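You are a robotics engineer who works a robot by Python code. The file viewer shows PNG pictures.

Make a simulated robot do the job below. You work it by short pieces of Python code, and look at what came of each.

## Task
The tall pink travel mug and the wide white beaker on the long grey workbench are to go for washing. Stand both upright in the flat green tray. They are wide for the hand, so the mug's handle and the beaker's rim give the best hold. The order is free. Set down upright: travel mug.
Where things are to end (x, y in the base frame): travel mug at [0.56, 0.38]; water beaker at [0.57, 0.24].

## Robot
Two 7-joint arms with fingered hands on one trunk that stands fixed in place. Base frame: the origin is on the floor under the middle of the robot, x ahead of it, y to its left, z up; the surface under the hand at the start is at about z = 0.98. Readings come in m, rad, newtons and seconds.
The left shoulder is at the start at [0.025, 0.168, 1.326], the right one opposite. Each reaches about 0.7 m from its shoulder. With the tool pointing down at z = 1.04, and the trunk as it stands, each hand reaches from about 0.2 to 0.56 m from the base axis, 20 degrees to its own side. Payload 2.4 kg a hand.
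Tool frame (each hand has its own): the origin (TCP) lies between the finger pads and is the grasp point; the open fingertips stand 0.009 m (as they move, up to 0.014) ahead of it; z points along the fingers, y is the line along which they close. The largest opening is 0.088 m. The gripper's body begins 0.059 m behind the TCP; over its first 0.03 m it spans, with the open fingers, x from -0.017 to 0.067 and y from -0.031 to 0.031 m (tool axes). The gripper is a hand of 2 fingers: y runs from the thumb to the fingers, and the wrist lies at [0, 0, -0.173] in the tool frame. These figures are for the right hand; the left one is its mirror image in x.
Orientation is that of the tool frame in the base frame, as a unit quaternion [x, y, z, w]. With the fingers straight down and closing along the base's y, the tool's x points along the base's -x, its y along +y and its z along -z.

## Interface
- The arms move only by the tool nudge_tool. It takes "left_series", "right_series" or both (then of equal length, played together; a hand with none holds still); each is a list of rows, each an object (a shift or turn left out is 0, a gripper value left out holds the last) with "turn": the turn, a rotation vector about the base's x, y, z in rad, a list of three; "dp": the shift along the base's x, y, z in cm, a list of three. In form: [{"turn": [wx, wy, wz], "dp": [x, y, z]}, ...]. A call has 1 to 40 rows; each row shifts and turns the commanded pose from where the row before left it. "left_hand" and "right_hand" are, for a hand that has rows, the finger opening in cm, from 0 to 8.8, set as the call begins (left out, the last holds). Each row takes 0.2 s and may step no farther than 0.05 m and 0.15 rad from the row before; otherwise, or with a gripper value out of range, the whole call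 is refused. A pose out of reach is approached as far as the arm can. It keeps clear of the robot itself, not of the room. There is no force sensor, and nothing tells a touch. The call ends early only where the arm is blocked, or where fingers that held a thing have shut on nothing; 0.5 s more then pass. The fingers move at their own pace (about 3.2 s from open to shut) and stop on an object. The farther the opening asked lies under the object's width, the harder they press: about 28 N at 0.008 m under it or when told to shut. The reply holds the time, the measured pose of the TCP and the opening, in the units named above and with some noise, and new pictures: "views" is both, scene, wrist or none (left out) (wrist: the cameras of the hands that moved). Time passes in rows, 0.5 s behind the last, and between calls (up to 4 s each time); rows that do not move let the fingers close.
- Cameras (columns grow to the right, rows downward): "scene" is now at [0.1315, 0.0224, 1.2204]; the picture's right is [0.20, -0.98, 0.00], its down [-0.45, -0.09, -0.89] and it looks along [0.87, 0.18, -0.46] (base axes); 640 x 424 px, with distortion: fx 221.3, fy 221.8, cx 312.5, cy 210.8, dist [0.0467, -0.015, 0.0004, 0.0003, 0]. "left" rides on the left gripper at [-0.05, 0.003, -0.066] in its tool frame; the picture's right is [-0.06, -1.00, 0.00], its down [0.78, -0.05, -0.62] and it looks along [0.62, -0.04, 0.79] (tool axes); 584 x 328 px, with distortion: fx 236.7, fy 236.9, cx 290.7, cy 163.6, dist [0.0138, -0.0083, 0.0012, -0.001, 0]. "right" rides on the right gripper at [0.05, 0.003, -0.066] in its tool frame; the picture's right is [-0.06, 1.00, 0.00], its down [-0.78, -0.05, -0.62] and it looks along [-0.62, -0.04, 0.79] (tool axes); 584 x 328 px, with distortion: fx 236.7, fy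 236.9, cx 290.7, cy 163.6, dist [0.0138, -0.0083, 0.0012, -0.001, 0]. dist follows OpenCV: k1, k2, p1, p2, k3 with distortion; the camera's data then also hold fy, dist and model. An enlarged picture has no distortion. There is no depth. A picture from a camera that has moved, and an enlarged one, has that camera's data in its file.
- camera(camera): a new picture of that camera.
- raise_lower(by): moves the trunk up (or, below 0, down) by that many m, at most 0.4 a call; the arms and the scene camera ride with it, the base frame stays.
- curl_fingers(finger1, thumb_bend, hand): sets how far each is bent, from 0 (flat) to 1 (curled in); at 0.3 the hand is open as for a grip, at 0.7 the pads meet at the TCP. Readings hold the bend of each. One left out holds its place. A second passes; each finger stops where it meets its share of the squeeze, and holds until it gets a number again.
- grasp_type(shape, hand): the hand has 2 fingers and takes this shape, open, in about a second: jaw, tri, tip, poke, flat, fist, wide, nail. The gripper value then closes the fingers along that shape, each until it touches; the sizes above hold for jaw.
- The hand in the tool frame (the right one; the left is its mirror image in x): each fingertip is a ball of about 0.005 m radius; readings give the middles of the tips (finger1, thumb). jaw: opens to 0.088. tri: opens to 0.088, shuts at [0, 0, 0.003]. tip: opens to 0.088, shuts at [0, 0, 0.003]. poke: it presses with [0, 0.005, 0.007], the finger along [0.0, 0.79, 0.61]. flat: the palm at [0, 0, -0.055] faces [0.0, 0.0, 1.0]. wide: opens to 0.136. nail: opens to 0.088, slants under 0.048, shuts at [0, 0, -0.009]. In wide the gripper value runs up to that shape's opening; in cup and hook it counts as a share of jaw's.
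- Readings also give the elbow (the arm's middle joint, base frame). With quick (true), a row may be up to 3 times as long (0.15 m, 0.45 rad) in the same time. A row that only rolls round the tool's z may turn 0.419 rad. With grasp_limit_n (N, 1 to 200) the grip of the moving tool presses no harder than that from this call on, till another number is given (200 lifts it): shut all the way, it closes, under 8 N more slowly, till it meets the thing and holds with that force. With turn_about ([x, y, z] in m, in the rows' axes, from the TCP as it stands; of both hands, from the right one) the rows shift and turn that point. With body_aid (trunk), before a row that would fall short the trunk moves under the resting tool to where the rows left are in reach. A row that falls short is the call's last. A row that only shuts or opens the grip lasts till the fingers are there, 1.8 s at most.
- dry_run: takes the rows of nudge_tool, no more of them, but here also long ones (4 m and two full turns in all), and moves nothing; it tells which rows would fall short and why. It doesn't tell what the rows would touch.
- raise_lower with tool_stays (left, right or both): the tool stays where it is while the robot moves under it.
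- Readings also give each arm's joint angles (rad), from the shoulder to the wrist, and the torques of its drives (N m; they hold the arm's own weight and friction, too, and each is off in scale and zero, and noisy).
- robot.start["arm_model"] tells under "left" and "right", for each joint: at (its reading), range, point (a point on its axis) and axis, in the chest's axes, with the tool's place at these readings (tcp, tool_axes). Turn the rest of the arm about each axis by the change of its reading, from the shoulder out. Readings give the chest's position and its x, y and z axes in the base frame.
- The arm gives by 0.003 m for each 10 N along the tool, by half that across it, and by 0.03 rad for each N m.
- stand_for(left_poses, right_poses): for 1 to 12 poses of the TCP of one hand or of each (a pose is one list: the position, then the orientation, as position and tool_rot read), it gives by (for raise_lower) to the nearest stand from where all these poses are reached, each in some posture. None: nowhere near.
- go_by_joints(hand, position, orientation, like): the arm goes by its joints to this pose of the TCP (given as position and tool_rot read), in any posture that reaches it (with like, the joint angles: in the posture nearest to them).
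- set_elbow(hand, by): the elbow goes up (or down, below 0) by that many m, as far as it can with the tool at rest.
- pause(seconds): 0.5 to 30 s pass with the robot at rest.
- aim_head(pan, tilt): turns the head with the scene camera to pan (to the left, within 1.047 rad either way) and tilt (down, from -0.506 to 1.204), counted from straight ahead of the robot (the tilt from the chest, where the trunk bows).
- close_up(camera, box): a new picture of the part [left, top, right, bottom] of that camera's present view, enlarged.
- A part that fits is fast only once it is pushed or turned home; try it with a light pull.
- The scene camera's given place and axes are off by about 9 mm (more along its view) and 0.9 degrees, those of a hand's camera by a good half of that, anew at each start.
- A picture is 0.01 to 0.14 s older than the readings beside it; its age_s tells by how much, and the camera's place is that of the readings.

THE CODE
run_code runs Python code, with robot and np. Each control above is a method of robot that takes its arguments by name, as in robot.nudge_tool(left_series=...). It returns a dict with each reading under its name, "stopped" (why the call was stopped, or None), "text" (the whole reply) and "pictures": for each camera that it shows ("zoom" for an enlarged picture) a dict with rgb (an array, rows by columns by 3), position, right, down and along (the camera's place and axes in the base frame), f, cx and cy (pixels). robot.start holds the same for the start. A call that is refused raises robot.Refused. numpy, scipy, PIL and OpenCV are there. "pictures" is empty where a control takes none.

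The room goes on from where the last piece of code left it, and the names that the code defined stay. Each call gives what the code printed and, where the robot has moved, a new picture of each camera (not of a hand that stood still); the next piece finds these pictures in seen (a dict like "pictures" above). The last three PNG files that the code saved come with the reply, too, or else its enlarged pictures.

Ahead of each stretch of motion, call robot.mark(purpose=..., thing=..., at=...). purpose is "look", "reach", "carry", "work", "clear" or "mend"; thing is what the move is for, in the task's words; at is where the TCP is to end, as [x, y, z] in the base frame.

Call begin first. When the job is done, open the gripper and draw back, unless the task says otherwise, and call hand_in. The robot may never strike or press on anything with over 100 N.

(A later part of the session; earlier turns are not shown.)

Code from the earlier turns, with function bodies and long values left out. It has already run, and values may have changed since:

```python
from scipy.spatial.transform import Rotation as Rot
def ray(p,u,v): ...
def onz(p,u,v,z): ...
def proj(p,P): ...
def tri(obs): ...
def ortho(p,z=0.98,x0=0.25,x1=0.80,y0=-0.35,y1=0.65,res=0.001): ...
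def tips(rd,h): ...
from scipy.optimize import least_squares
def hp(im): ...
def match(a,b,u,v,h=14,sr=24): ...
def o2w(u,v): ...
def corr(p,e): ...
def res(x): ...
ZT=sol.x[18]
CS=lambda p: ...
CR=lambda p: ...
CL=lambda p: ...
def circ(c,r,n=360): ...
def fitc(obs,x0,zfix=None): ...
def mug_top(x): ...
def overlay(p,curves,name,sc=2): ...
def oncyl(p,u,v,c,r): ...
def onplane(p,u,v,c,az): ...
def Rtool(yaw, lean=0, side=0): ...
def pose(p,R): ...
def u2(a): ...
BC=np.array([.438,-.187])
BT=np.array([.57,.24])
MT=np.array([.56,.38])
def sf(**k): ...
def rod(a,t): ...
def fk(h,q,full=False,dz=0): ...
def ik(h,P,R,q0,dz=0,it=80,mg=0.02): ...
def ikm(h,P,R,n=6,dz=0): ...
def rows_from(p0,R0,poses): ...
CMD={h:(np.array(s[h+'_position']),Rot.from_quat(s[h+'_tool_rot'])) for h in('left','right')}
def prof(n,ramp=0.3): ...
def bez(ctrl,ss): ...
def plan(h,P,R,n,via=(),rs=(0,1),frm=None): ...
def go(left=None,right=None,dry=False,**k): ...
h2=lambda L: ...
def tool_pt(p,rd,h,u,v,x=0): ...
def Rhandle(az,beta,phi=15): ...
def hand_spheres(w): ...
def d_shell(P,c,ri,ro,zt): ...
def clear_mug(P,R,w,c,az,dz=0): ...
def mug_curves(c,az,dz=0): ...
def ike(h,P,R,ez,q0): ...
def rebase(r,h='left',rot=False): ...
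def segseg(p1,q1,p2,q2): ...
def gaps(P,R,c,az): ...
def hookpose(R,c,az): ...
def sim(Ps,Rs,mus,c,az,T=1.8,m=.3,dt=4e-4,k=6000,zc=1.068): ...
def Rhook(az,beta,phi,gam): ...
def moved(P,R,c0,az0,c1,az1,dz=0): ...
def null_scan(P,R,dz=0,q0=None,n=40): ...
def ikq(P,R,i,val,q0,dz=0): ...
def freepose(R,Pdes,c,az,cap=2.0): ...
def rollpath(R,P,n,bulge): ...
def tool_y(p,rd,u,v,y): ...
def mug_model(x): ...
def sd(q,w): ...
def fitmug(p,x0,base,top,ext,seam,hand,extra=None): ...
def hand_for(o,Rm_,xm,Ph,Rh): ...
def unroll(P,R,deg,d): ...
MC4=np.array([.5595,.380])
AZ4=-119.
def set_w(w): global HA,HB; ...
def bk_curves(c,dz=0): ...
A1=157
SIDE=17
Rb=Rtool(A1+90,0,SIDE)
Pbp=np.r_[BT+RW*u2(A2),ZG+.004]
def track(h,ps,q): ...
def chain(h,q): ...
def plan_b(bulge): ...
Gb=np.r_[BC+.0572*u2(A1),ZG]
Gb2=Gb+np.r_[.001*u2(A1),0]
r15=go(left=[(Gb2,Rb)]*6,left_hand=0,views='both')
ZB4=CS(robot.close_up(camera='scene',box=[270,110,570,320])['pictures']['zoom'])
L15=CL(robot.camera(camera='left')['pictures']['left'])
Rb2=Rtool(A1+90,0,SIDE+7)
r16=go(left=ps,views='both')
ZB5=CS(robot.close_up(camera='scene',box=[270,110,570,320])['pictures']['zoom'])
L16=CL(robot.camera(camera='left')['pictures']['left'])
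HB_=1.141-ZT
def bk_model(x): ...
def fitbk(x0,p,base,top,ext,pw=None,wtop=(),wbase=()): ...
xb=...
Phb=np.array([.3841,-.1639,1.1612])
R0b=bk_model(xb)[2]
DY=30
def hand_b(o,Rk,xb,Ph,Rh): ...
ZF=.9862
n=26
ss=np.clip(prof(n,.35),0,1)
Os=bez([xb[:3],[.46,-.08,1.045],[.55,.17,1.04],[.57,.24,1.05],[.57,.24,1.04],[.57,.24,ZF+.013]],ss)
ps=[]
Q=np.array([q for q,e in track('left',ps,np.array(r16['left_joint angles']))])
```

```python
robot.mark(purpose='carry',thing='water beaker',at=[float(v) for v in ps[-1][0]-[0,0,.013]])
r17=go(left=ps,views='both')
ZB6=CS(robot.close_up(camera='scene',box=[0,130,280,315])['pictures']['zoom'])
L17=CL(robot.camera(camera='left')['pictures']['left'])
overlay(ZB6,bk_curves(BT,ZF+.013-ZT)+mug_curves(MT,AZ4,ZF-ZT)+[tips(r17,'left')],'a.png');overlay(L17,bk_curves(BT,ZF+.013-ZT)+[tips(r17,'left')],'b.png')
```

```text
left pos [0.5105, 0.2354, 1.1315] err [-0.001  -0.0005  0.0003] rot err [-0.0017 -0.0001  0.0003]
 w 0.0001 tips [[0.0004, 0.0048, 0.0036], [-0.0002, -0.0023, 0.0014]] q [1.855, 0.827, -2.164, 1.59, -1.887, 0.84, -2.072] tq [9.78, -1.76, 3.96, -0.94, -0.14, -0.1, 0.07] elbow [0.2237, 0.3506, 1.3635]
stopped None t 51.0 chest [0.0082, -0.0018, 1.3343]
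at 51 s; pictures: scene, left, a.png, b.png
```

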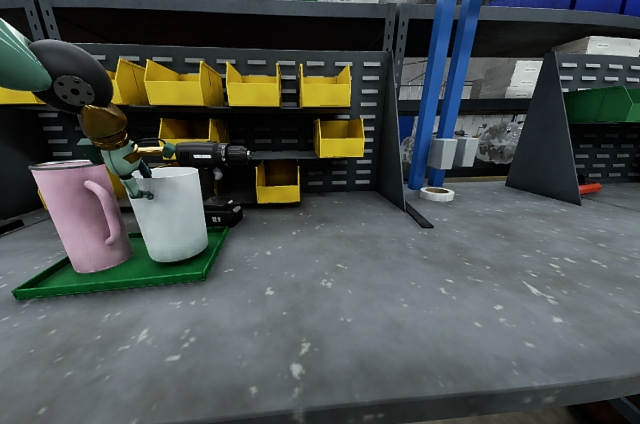

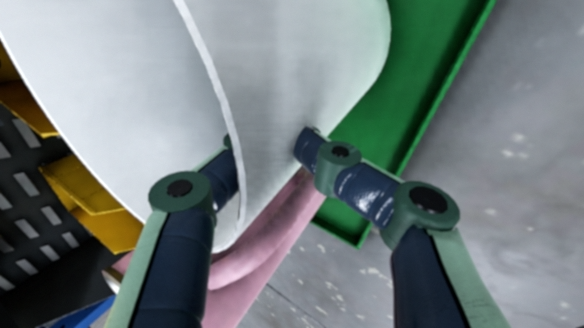

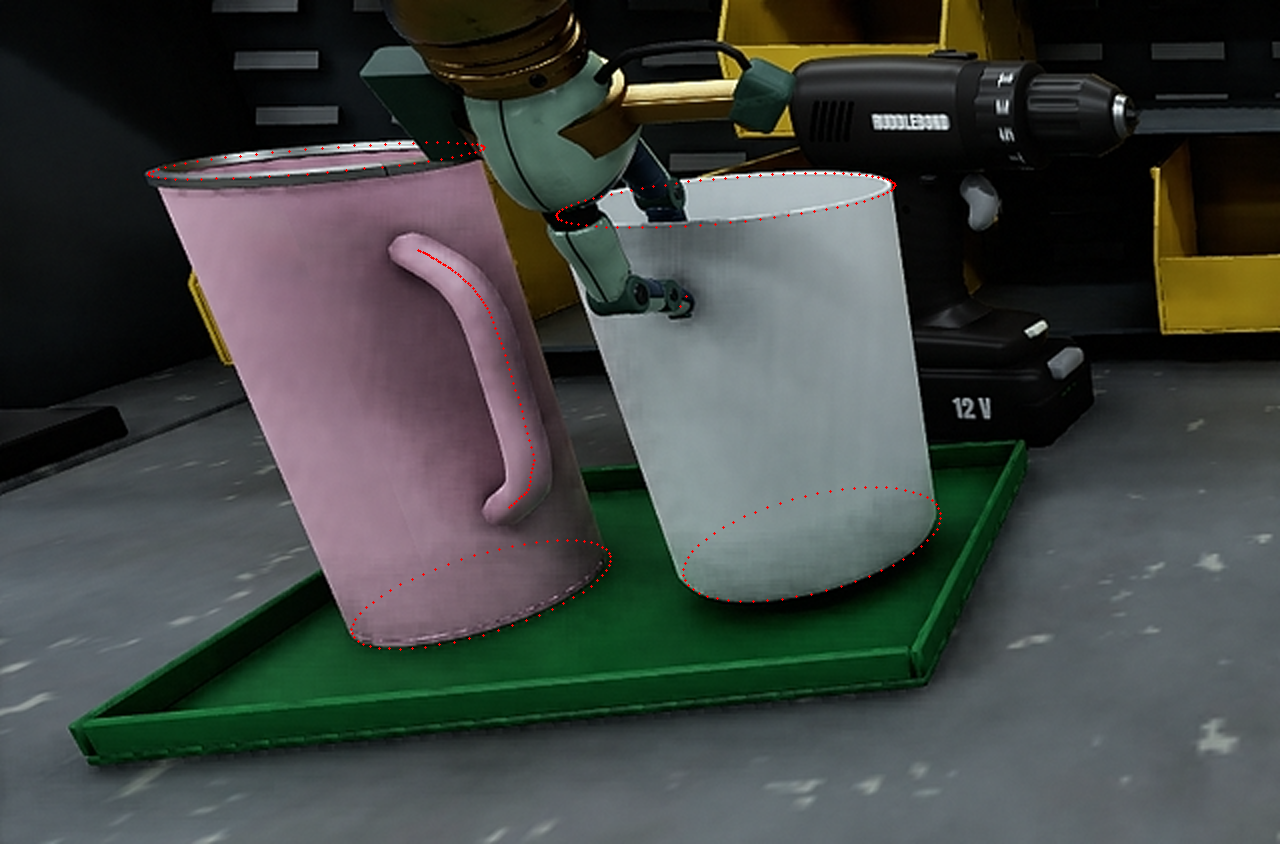

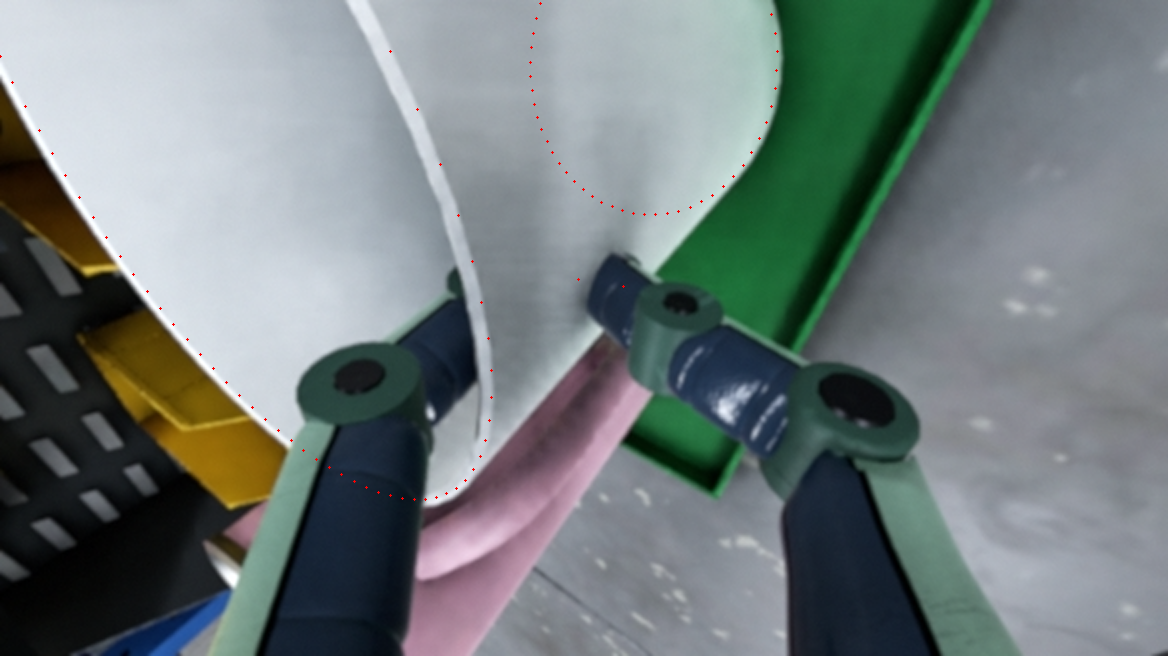

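```python
Pc,Rc=CMD['left']
Pd=Pc+[.0005,-.0005,-.014]
robot.mark(purpose='carry',thing='water beaker',at=[float(v) for v in Pd])
r18=go(left=[(Pc+(Pd-Pc)*t,Rc) for t in(.12,.36,.62,.82,.94,1)],views='both')
ZB7=CS(robot.close_up(camera='scene',box=[0,130,280,315])['pictures']['zoom'])
L18=CL(robot.camera(camera='left')['pictures']['left'])
overlay(ZB7,bk_curves(BT,ZF-ZT)+[tips(r18,'left')],'a.png');overlay(L18,bk_curves(BT,ZF-ZT)+[tips(r18,'left')],'b.png')
```

```text
left pos [0.5113, 0.2363, 1.1167] err [-0.0007  0.0009 -0.0005] rot err [-0.0009 -0.     -0.0024]
 w 0.0001 tips [[0.0004, 0.0048, 0.0036], [-0.0002, -0.0023, 0.0014]] q [1.822, 0.819, -2.168, 1.576, -1.916, 0.813, -2.051] tq [9.37, -0.55, 3.47, -0.83, -0.1, -0.05, 0.05] elbow [0.2232, 0.3507, 1.3575]
stopped None t 52.6 chest [0.0081, -0.0019, 1.3343]
at 53 s; pictures: scene, left, a.png, b.png
```

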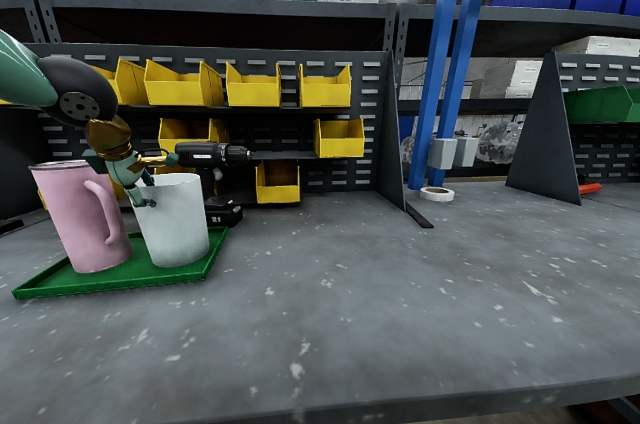

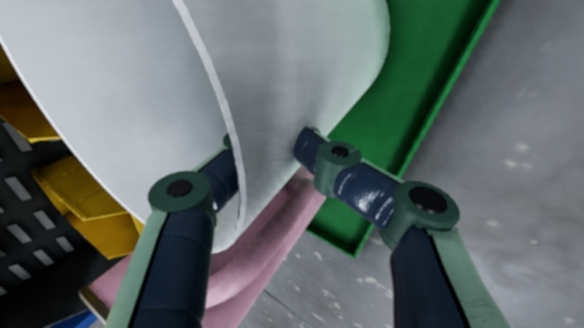

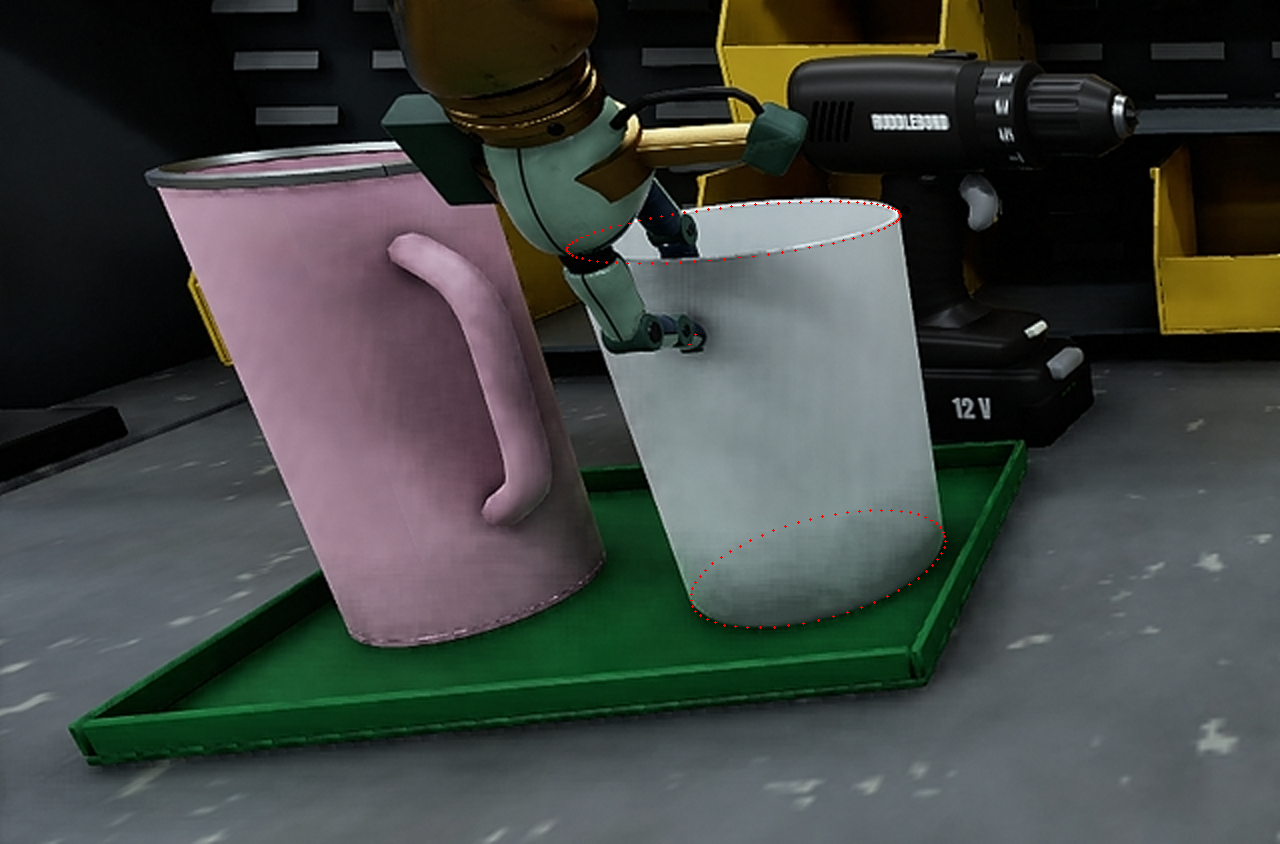

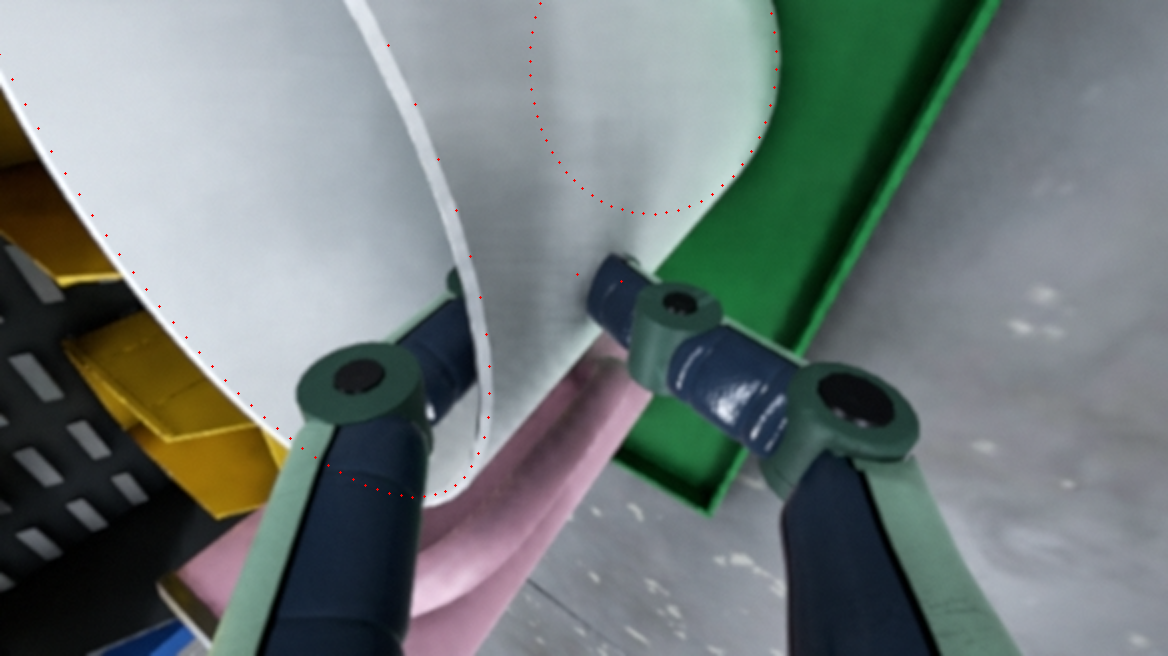

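```python
Pc,Rc=CMD['left']
Pe=np.array([.43,.225,1.23])
ps=[(Pc,Rc)]*4+plan('left',Pe,Rc,12,via=[Pc+[0,0,.06],Pc+[0,0,.10]])
for i,(P,R) in enumerate(ps):
    S=hand_spheres(min(.06,max(0,.0275*.2*(i))));W=P+R.apply(S[:,:3]);print(P.round(3),round(1e3*(d_shell(W,BT,.055,.058,1.145)-S[:,3]).min(),1))
go(left=ps,dry=True)
robot.mark(purpose='clear',thing='water beaker',at=[float(v) for v in Pe])
r19=go(left=ps,left_hand=6.0,views='both')
ZB8=CS(robot.close_up(camera='scene',box=[0,130,280,315])['pictures']['zoom'])
L19=CL(robot.camera(camera='left')['pictures']['left'])
cv=bk_curves(BT,ZF-ZT)+mug_curves(MT,AZ4,ZF-ZT)
overlay(ZB8,cv,'a.png');overlay(L19,cv,'b.png')
```

```text
[0.512 0.235 1.117] -6.4
[0.512 0.235 1.117] -4.0
[0.512 0.235 1.117] -1.6
[0.512 0.235 1.117] 0.7
[0.512 0.235 1.121] 3.1
[0.512 0.235 1.131] 9.2
[0.512 0.235 1.146] 12.2
[0.51  0.235 1.163] 16.2
[0.506 0.235 1.18 ] 27.3
[0.499 0.234 1.195] 43.4
[0.488 0.232 1.208] 61.1
[0.474 0.231 1.217] 78.9
[0.458 0.229 1.224] 90.9
[0.444 0.227 1.227] 98.8
[0.434 0.225 1.229] 104.6
[0.43  0.225 1.23 ] 106.7
left_series max step 1.7030169176163787 0.0
every row is in reach
left fingertips at the last pose, as now bent (base frame): [[0.437, 0.226, 1.229], [0.429, 0.225, 1.228]]
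left pos [0.4308, 0.2236, 1.23] err [ 0.0008 -0.0014  0.    ] rot err [-0.0011 -0.0031 -0.001 ]
 w 0.0588 tips [[0.0002, 0.0349, 0.0042], [0.0001, -0.0352, 0.0034]] q [2.18, 1.051, -2.121, 2.03, -1.817, 1.152, -1.998] tq [6.86, -2.65, 3.63, -0.8, 0.0, -0.01, 0.03] elbow [0.1608, 0.3915, 1.396]
stopped None t 57.3 chest [0.0066, -0.0011, 1.3336]
at 57 s; pictures: scene, left, a.png, b.png
```

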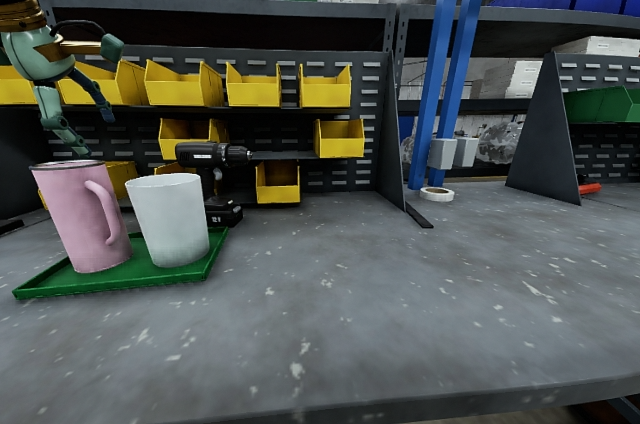

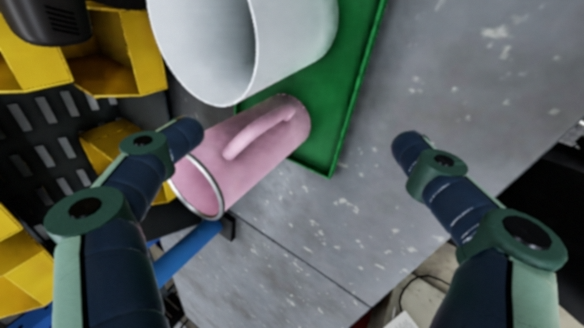

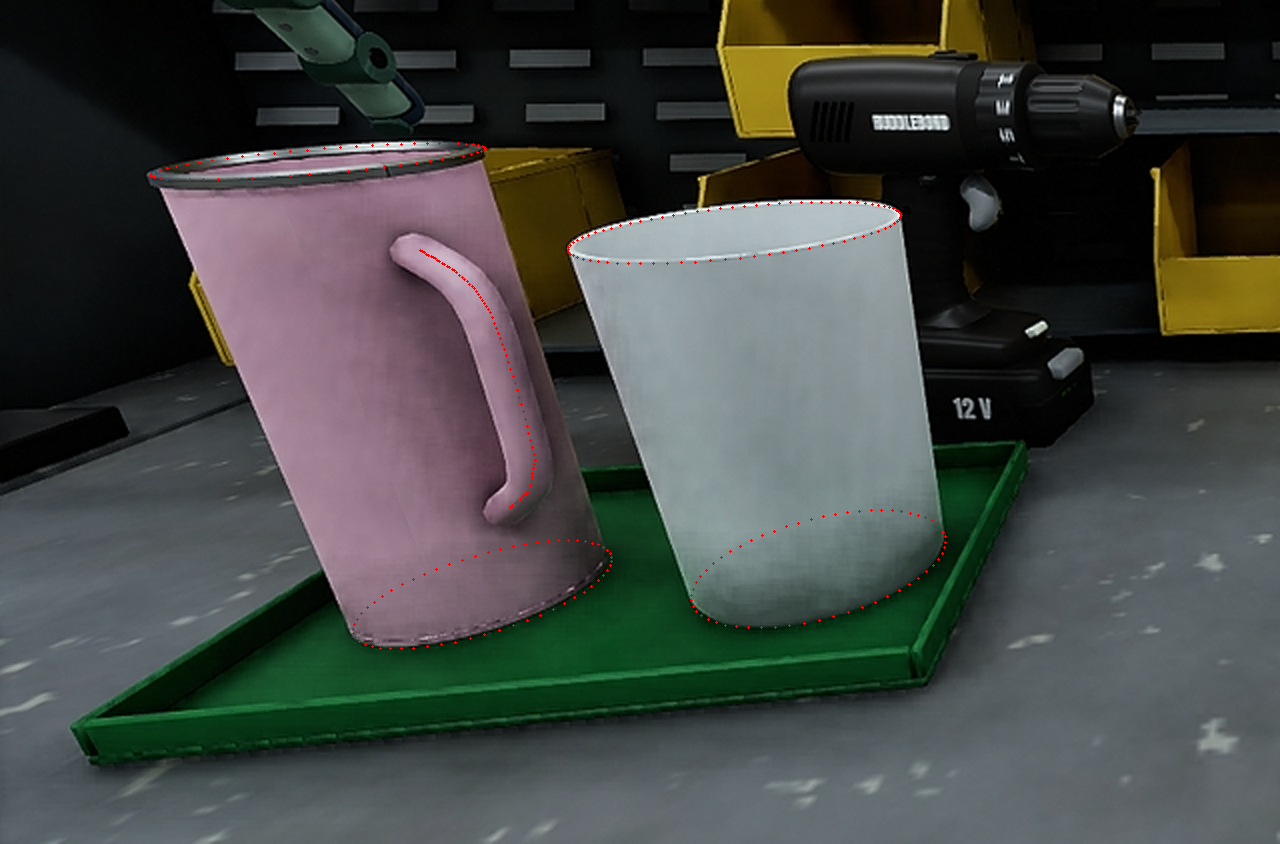

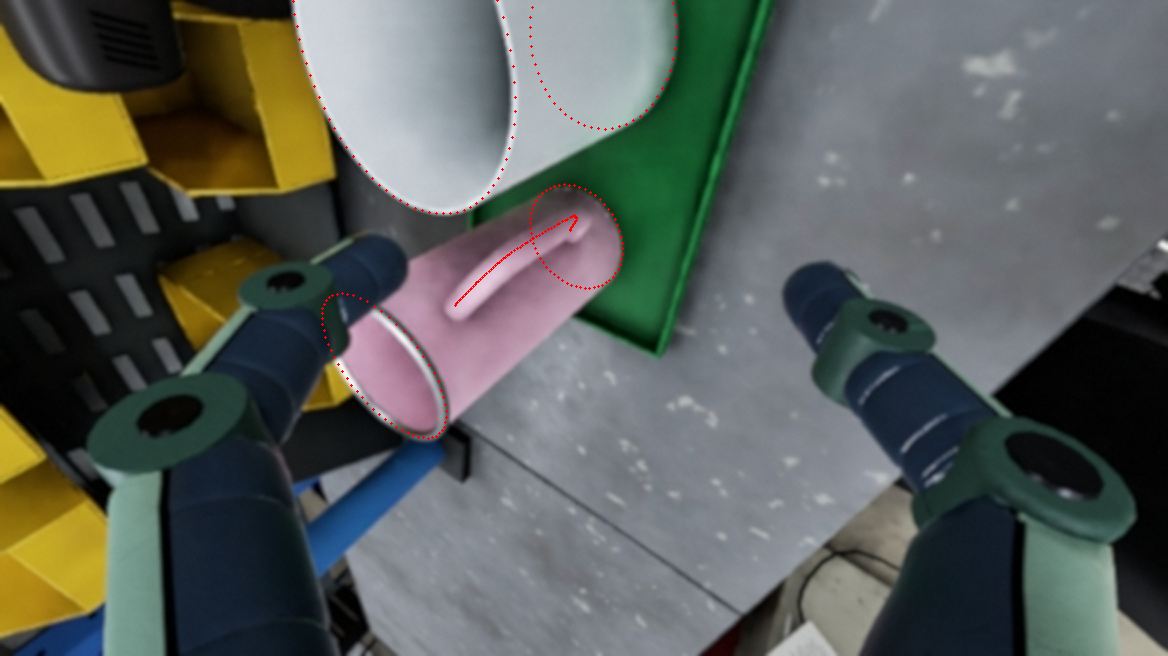

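Request:
hand_in()

```text
Handed in.
```

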